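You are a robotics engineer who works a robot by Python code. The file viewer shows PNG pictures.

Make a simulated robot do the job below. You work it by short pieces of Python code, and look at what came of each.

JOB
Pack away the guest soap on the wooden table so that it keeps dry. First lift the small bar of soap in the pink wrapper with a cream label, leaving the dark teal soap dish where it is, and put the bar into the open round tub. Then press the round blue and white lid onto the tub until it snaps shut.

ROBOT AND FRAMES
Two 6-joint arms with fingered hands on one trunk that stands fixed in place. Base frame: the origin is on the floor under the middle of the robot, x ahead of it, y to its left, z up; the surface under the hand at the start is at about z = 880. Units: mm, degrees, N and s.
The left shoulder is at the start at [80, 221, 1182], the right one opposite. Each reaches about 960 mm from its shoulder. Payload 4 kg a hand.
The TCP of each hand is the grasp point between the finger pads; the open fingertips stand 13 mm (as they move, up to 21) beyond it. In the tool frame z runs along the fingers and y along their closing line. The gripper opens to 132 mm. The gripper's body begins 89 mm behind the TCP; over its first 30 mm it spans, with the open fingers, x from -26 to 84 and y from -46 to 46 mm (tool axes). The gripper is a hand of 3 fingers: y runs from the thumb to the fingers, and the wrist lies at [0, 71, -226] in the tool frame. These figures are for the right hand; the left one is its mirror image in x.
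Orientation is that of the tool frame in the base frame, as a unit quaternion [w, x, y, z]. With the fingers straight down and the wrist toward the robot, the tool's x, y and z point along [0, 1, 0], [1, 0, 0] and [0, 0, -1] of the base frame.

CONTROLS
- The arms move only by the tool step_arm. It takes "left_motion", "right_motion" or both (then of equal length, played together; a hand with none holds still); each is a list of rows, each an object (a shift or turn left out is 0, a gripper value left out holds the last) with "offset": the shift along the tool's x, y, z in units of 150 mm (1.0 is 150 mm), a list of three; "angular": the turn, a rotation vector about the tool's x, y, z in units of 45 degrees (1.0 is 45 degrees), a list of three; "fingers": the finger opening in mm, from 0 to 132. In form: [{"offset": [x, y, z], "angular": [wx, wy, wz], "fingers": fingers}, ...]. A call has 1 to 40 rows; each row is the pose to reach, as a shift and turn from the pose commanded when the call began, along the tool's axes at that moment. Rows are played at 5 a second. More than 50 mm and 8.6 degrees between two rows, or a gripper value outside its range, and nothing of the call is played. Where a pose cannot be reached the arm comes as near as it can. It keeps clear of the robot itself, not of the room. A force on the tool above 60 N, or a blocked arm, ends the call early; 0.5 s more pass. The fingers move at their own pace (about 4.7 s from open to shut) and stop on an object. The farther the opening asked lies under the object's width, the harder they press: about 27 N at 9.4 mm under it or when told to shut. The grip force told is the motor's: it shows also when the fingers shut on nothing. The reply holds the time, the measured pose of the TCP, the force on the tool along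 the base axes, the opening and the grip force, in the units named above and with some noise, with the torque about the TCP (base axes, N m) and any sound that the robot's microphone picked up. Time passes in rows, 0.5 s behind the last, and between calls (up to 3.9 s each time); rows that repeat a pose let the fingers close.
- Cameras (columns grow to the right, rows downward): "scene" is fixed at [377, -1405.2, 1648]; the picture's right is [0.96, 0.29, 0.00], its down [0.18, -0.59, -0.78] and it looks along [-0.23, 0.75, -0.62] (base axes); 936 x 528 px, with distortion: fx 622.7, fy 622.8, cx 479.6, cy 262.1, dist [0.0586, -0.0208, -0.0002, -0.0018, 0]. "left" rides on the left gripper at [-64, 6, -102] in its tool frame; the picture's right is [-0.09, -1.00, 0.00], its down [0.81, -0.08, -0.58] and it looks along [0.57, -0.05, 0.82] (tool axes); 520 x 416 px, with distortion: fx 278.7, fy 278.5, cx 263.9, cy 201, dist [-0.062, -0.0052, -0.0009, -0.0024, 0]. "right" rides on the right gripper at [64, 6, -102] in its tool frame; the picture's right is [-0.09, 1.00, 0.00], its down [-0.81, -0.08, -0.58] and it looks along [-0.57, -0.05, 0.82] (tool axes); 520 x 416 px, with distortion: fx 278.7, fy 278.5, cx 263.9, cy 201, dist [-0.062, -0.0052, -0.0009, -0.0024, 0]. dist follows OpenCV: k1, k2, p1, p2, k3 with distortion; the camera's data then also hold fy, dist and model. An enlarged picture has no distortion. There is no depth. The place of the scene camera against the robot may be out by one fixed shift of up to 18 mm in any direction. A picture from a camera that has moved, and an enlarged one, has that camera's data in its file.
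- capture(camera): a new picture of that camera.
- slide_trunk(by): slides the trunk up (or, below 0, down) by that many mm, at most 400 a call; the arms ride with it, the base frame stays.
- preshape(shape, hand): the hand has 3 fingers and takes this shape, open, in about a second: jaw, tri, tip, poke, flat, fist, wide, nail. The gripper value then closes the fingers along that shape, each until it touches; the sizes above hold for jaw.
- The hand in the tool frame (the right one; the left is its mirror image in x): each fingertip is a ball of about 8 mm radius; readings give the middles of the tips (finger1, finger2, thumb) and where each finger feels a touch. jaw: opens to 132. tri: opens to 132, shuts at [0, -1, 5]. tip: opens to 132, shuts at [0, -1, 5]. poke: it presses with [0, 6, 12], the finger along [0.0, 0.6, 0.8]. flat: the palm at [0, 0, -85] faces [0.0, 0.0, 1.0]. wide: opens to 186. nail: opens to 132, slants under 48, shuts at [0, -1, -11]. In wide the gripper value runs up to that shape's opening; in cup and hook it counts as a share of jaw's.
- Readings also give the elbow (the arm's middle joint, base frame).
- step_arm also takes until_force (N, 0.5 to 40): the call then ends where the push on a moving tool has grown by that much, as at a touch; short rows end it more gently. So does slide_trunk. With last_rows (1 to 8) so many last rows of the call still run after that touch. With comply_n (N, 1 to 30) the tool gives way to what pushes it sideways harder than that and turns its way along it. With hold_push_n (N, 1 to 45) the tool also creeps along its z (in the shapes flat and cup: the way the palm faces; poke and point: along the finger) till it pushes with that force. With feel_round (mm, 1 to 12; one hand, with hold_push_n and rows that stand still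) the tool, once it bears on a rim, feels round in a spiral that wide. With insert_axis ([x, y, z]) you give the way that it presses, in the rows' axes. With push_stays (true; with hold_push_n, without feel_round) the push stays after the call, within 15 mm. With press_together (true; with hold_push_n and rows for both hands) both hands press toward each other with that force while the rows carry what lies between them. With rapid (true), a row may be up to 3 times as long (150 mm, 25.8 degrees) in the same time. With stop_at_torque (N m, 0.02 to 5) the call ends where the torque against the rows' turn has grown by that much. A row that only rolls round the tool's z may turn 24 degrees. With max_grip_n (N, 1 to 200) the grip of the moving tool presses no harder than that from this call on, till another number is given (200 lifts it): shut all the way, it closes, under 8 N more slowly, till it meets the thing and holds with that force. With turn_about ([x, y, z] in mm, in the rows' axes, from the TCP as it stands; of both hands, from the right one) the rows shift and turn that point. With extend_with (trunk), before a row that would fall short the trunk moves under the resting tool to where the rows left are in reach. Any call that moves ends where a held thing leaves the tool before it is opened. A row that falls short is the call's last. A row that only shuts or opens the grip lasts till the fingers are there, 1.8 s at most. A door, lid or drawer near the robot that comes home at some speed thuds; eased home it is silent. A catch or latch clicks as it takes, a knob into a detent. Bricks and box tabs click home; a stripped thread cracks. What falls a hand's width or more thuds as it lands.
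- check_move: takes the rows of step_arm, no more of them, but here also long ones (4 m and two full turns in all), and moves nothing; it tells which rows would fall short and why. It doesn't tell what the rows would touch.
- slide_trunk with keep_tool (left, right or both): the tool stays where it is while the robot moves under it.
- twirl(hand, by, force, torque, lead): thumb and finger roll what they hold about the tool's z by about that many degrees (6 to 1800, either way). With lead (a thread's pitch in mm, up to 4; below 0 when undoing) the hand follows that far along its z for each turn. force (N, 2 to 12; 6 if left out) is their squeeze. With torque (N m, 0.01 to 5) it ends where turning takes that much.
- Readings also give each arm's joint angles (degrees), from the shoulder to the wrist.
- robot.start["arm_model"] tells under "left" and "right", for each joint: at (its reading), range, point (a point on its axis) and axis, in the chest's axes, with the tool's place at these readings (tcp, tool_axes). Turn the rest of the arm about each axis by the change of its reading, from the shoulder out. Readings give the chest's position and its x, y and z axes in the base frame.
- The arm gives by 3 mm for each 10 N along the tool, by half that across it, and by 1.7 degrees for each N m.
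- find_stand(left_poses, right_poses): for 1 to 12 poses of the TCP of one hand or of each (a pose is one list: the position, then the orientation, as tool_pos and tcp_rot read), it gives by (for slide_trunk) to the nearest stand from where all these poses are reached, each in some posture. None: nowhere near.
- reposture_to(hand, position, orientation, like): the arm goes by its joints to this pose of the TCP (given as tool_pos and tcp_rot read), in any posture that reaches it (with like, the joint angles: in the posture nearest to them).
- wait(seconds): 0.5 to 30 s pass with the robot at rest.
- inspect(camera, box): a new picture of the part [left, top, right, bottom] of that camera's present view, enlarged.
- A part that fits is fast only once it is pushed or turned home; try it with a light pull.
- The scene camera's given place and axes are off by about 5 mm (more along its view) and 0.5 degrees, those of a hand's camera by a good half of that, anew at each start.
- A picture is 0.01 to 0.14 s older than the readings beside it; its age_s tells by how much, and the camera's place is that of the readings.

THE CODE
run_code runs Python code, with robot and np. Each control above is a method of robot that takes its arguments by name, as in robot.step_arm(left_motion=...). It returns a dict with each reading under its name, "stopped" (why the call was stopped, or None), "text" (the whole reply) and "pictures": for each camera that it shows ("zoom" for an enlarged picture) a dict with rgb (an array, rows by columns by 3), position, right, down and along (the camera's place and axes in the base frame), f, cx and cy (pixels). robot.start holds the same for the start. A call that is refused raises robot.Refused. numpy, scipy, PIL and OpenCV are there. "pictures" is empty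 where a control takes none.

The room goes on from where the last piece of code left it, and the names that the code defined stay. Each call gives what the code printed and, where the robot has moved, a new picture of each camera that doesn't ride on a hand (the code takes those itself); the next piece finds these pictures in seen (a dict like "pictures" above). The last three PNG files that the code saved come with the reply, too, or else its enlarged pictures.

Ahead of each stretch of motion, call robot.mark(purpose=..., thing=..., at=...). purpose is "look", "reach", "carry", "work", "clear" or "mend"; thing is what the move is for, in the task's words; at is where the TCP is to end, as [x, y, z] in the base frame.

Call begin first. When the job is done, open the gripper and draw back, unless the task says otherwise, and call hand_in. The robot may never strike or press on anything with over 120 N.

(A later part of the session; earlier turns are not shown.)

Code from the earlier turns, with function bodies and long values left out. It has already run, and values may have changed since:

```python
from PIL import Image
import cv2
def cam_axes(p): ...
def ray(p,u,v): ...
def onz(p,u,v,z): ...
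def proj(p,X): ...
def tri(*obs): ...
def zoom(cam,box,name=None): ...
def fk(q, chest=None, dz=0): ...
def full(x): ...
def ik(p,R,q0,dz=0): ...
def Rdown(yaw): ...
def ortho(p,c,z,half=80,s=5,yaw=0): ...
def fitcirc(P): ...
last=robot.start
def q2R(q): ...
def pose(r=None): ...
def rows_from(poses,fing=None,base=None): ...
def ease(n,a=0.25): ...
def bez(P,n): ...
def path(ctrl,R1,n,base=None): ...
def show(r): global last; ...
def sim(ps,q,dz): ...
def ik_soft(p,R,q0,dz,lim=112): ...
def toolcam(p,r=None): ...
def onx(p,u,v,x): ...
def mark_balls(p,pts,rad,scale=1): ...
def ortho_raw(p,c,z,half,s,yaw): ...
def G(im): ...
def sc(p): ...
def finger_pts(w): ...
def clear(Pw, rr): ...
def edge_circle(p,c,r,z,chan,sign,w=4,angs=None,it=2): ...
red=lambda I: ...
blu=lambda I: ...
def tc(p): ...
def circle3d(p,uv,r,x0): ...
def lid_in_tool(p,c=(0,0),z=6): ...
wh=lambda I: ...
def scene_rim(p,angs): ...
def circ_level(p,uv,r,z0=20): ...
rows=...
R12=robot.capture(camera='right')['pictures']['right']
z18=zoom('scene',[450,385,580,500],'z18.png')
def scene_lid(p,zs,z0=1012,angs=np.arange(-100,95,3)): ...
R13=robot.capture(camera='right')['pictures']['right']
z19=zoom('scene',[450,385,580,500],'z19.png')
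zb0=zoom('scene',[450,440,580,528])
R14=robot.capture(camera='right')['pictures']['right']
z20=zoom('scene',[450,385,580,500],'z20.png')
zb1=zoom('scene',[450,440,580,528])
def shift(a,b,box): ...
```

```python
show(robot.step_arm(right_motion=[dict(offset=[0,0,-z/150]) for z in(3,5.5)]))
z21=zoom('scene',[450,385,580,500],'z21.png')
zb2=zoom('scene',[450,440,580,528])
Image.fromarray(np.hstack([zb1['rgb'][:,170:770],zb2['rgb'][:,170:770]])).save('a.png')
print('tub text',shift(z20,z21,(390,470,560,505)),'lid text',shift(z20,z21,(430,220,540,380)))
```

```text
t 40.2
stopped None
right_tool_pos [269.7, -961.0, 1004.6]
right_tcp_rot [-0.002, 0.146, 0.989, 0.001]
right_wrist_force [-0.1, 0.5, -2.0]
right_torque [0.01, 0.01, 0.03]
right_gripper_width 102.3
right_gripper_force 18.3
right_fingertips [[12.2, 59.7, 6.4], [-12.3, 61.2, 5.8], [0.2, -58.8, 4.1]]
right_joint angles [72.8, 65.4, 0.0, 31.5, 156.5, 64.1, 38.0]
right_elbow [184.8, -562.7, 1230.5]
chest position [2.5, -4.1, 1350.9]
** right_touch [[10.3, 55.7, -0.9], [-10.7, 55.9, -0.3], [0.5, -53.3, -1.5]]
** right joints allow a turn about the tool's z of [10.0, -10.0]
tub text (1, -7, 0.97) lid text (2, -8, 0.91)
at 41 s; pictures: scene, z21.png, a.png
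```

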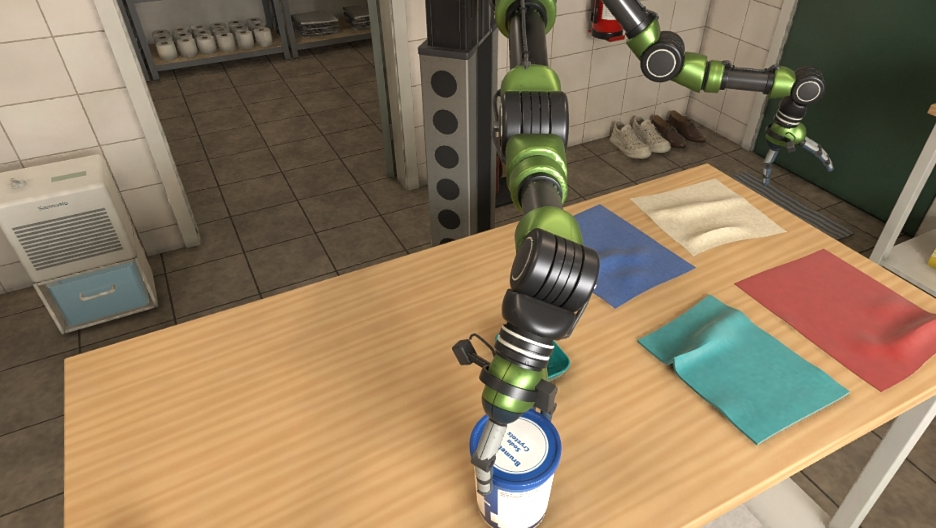

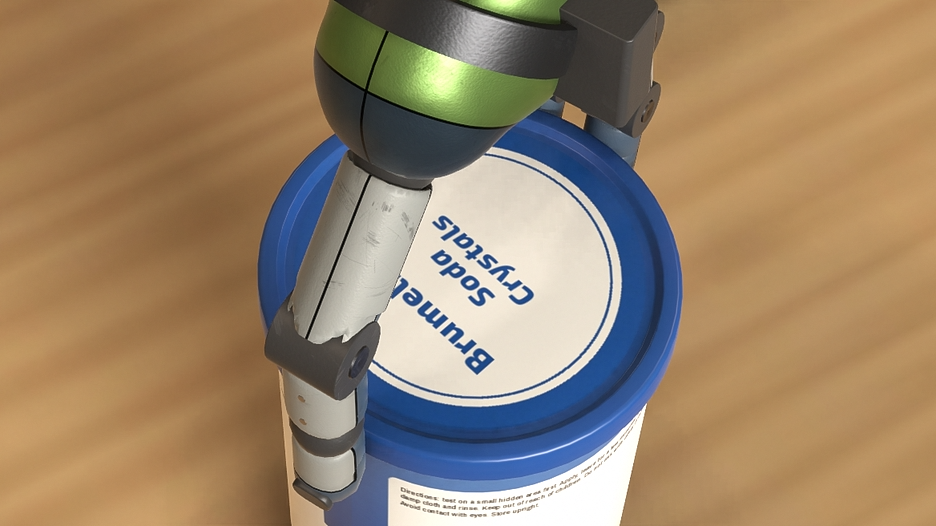

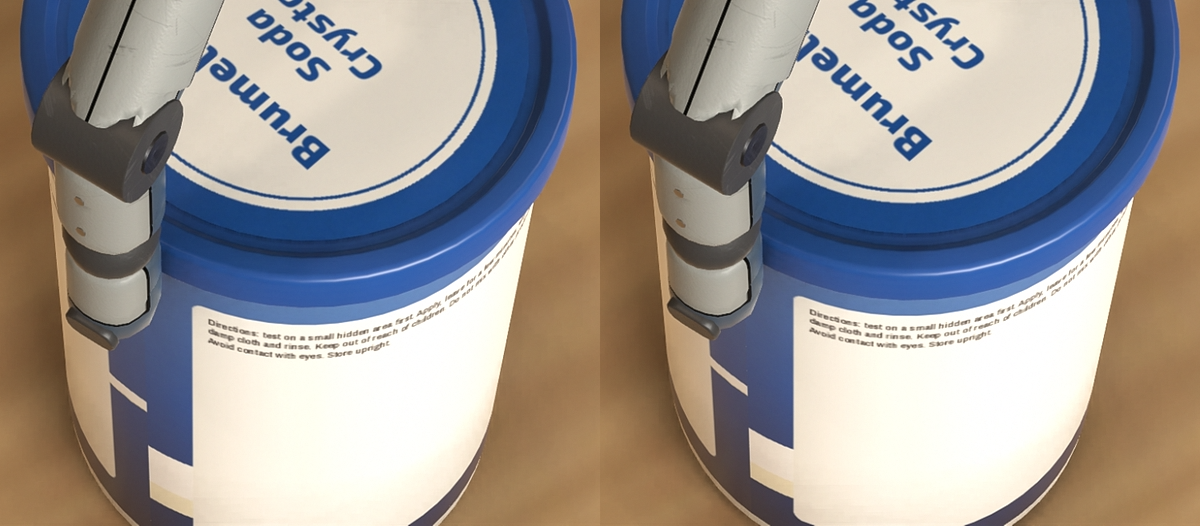

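```python
robot.mark(purpose='clear',thing='round tub with its lid',at=[270,-960,1000])
show(robot.step_arm(right_motion=[dict(offset=[0,0,3/150]),dict(offset=[0,0,4.5/150]),dict(offset=[0,0,5.3/150]),dict(offset=[0,0,5.3/150],fingers=130)]))
if last['right_gripper_width']>124 and not any(last.get('right_touch') or []):
    P,R=pose()
    ps=path([P+[0,0,70],P+[0,0,125],[250,-860,1130]],Rdown(68),11)
    rows=rows_from(ps);c=robot.check_move(right_motion=rows);print(c['text'])
    if c['text'].startswith('every row'):
        robot.mark(purpose='clear',thing='round tub with its lid',at=[250,-860,1130])
        show(robot.step_arm(right_motion=rows))
z22=zoom('scene',[450,400,580,528],'z22.png')
scene_lid(z22,(1004,1007),1006,np.arange(0,360,3))
R15=robot.capture(camera='right')['pictures']['right']
Image.fromarray(R15['rgb']).resize((1040,832),Image.LANCZOS).save('r15.png')
```

```text
t 42.3
stopped None
right_tool_pos [270.1, -960.0, 1000.9]
right_tcp_rot [-0.001, 0.145, 0.989, -0.002]
right_wrist_force [0.3, 0.7, -0.4]
right_torque [-0.02, 0.0, 0.02]
right_gripper_width 130.2
right_gripper_force 0.1
right_fingertips [[11.9, 74.2, 5.7], [-11.9, 74.1, 5.4], [0.1, -74.3, 4.2]]
right_joint angles [72.8, 65.0, 0.0, 31.5, 156.4, 63.4, 38.4]
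right_elbow [182.7, -558.7, 1227.1]
chest position [2.4, -3.6, 1350.9]
** right joints allow a turn about the tool's z of [10.0, -10.0]
every row is in reach
right fingertips at the last pose, as now bent (base frame): [[267.0, -787.0, 1123.0], [289.0, -796.0, 1124.0], [223.0, -929.0, 1125.0]]
t 45.1
stopped None
right_tool_pos [249.7, -860.7, 1129.4]
right_tcp_rot [0.001, 0.192, 0.981, -0.001]
right_wrist_force [-0.7, -0.3, -0.8]
right_torque [0.01, -0.02, -0.02]
right_gripper_width 130.5
right_gripper_force 0.0
right_fingertips [[12.3, 73.1, 6.0], [-11.9, 74.1, 5.4], [0.1, -74.3, 4.2]]
right_joint angles [71.4, 53.2, 0.0, 78.7, 155.1, 98.4, 29.6]
right_elbow [183.0, -526.2, 1156.0]
chest position [2.4, -3.4, 1350.9]
** right joints allow a turn about the tool's z of [40.0, -10.0]
scene lid 1004 (array([ 270.5, -956.1]), np.float64(39.84184183863793), np.float64(0.07875824889150337))
scene lid 1007 (array([ 270.9, -958.2]), np.float64(39.65729803058873), np.float64(0.07839344780565002))
(array([ 271.7, -962. , 1012.5]), array([-0.3,  0.3]), 0.03)
at 45 s; pictures: scene, z22.png, r15.png
```

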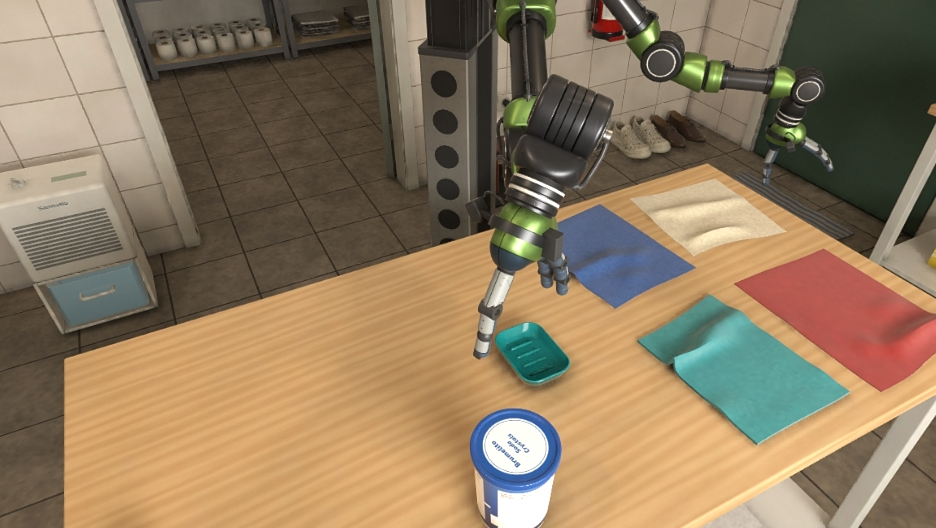

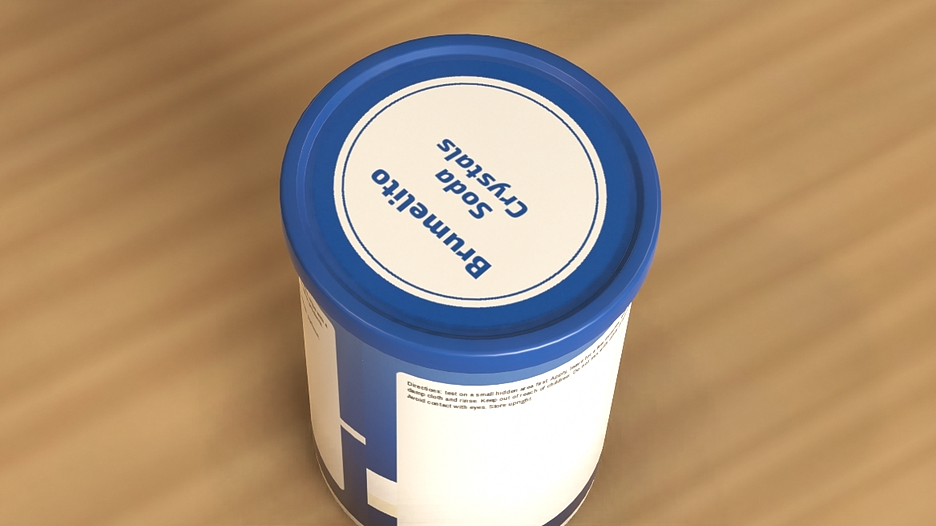

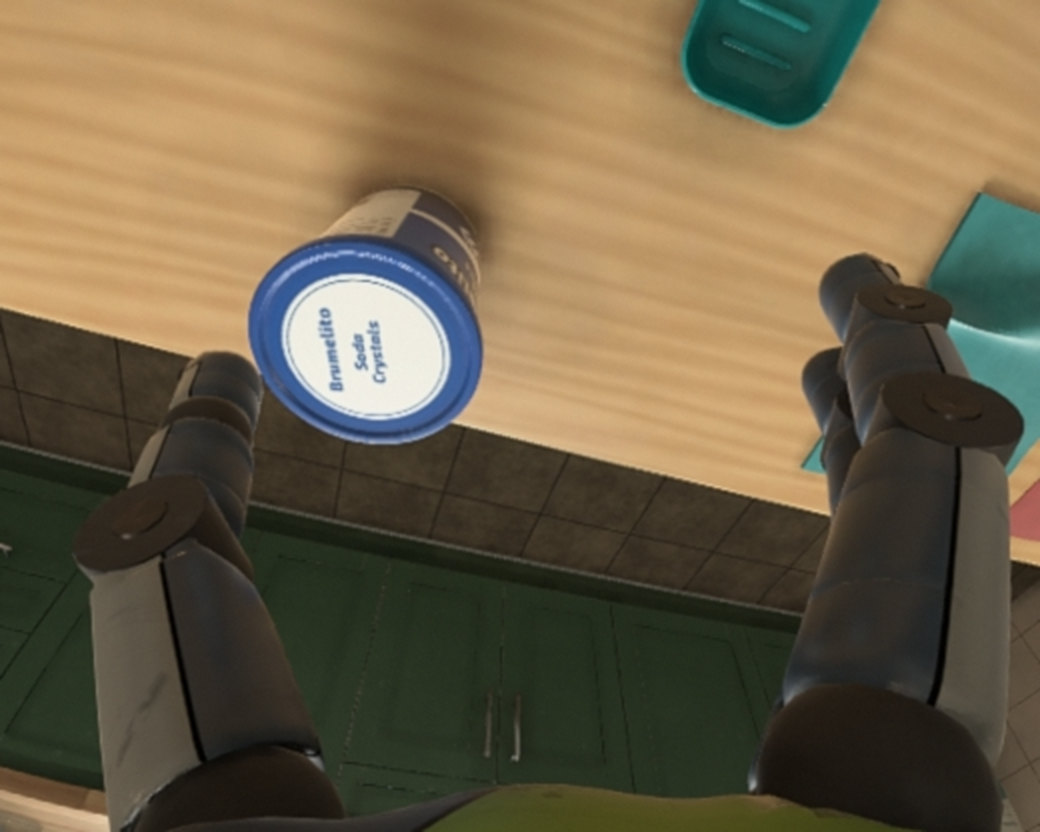

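Request:
hand_in()

```text
Handed in.
```

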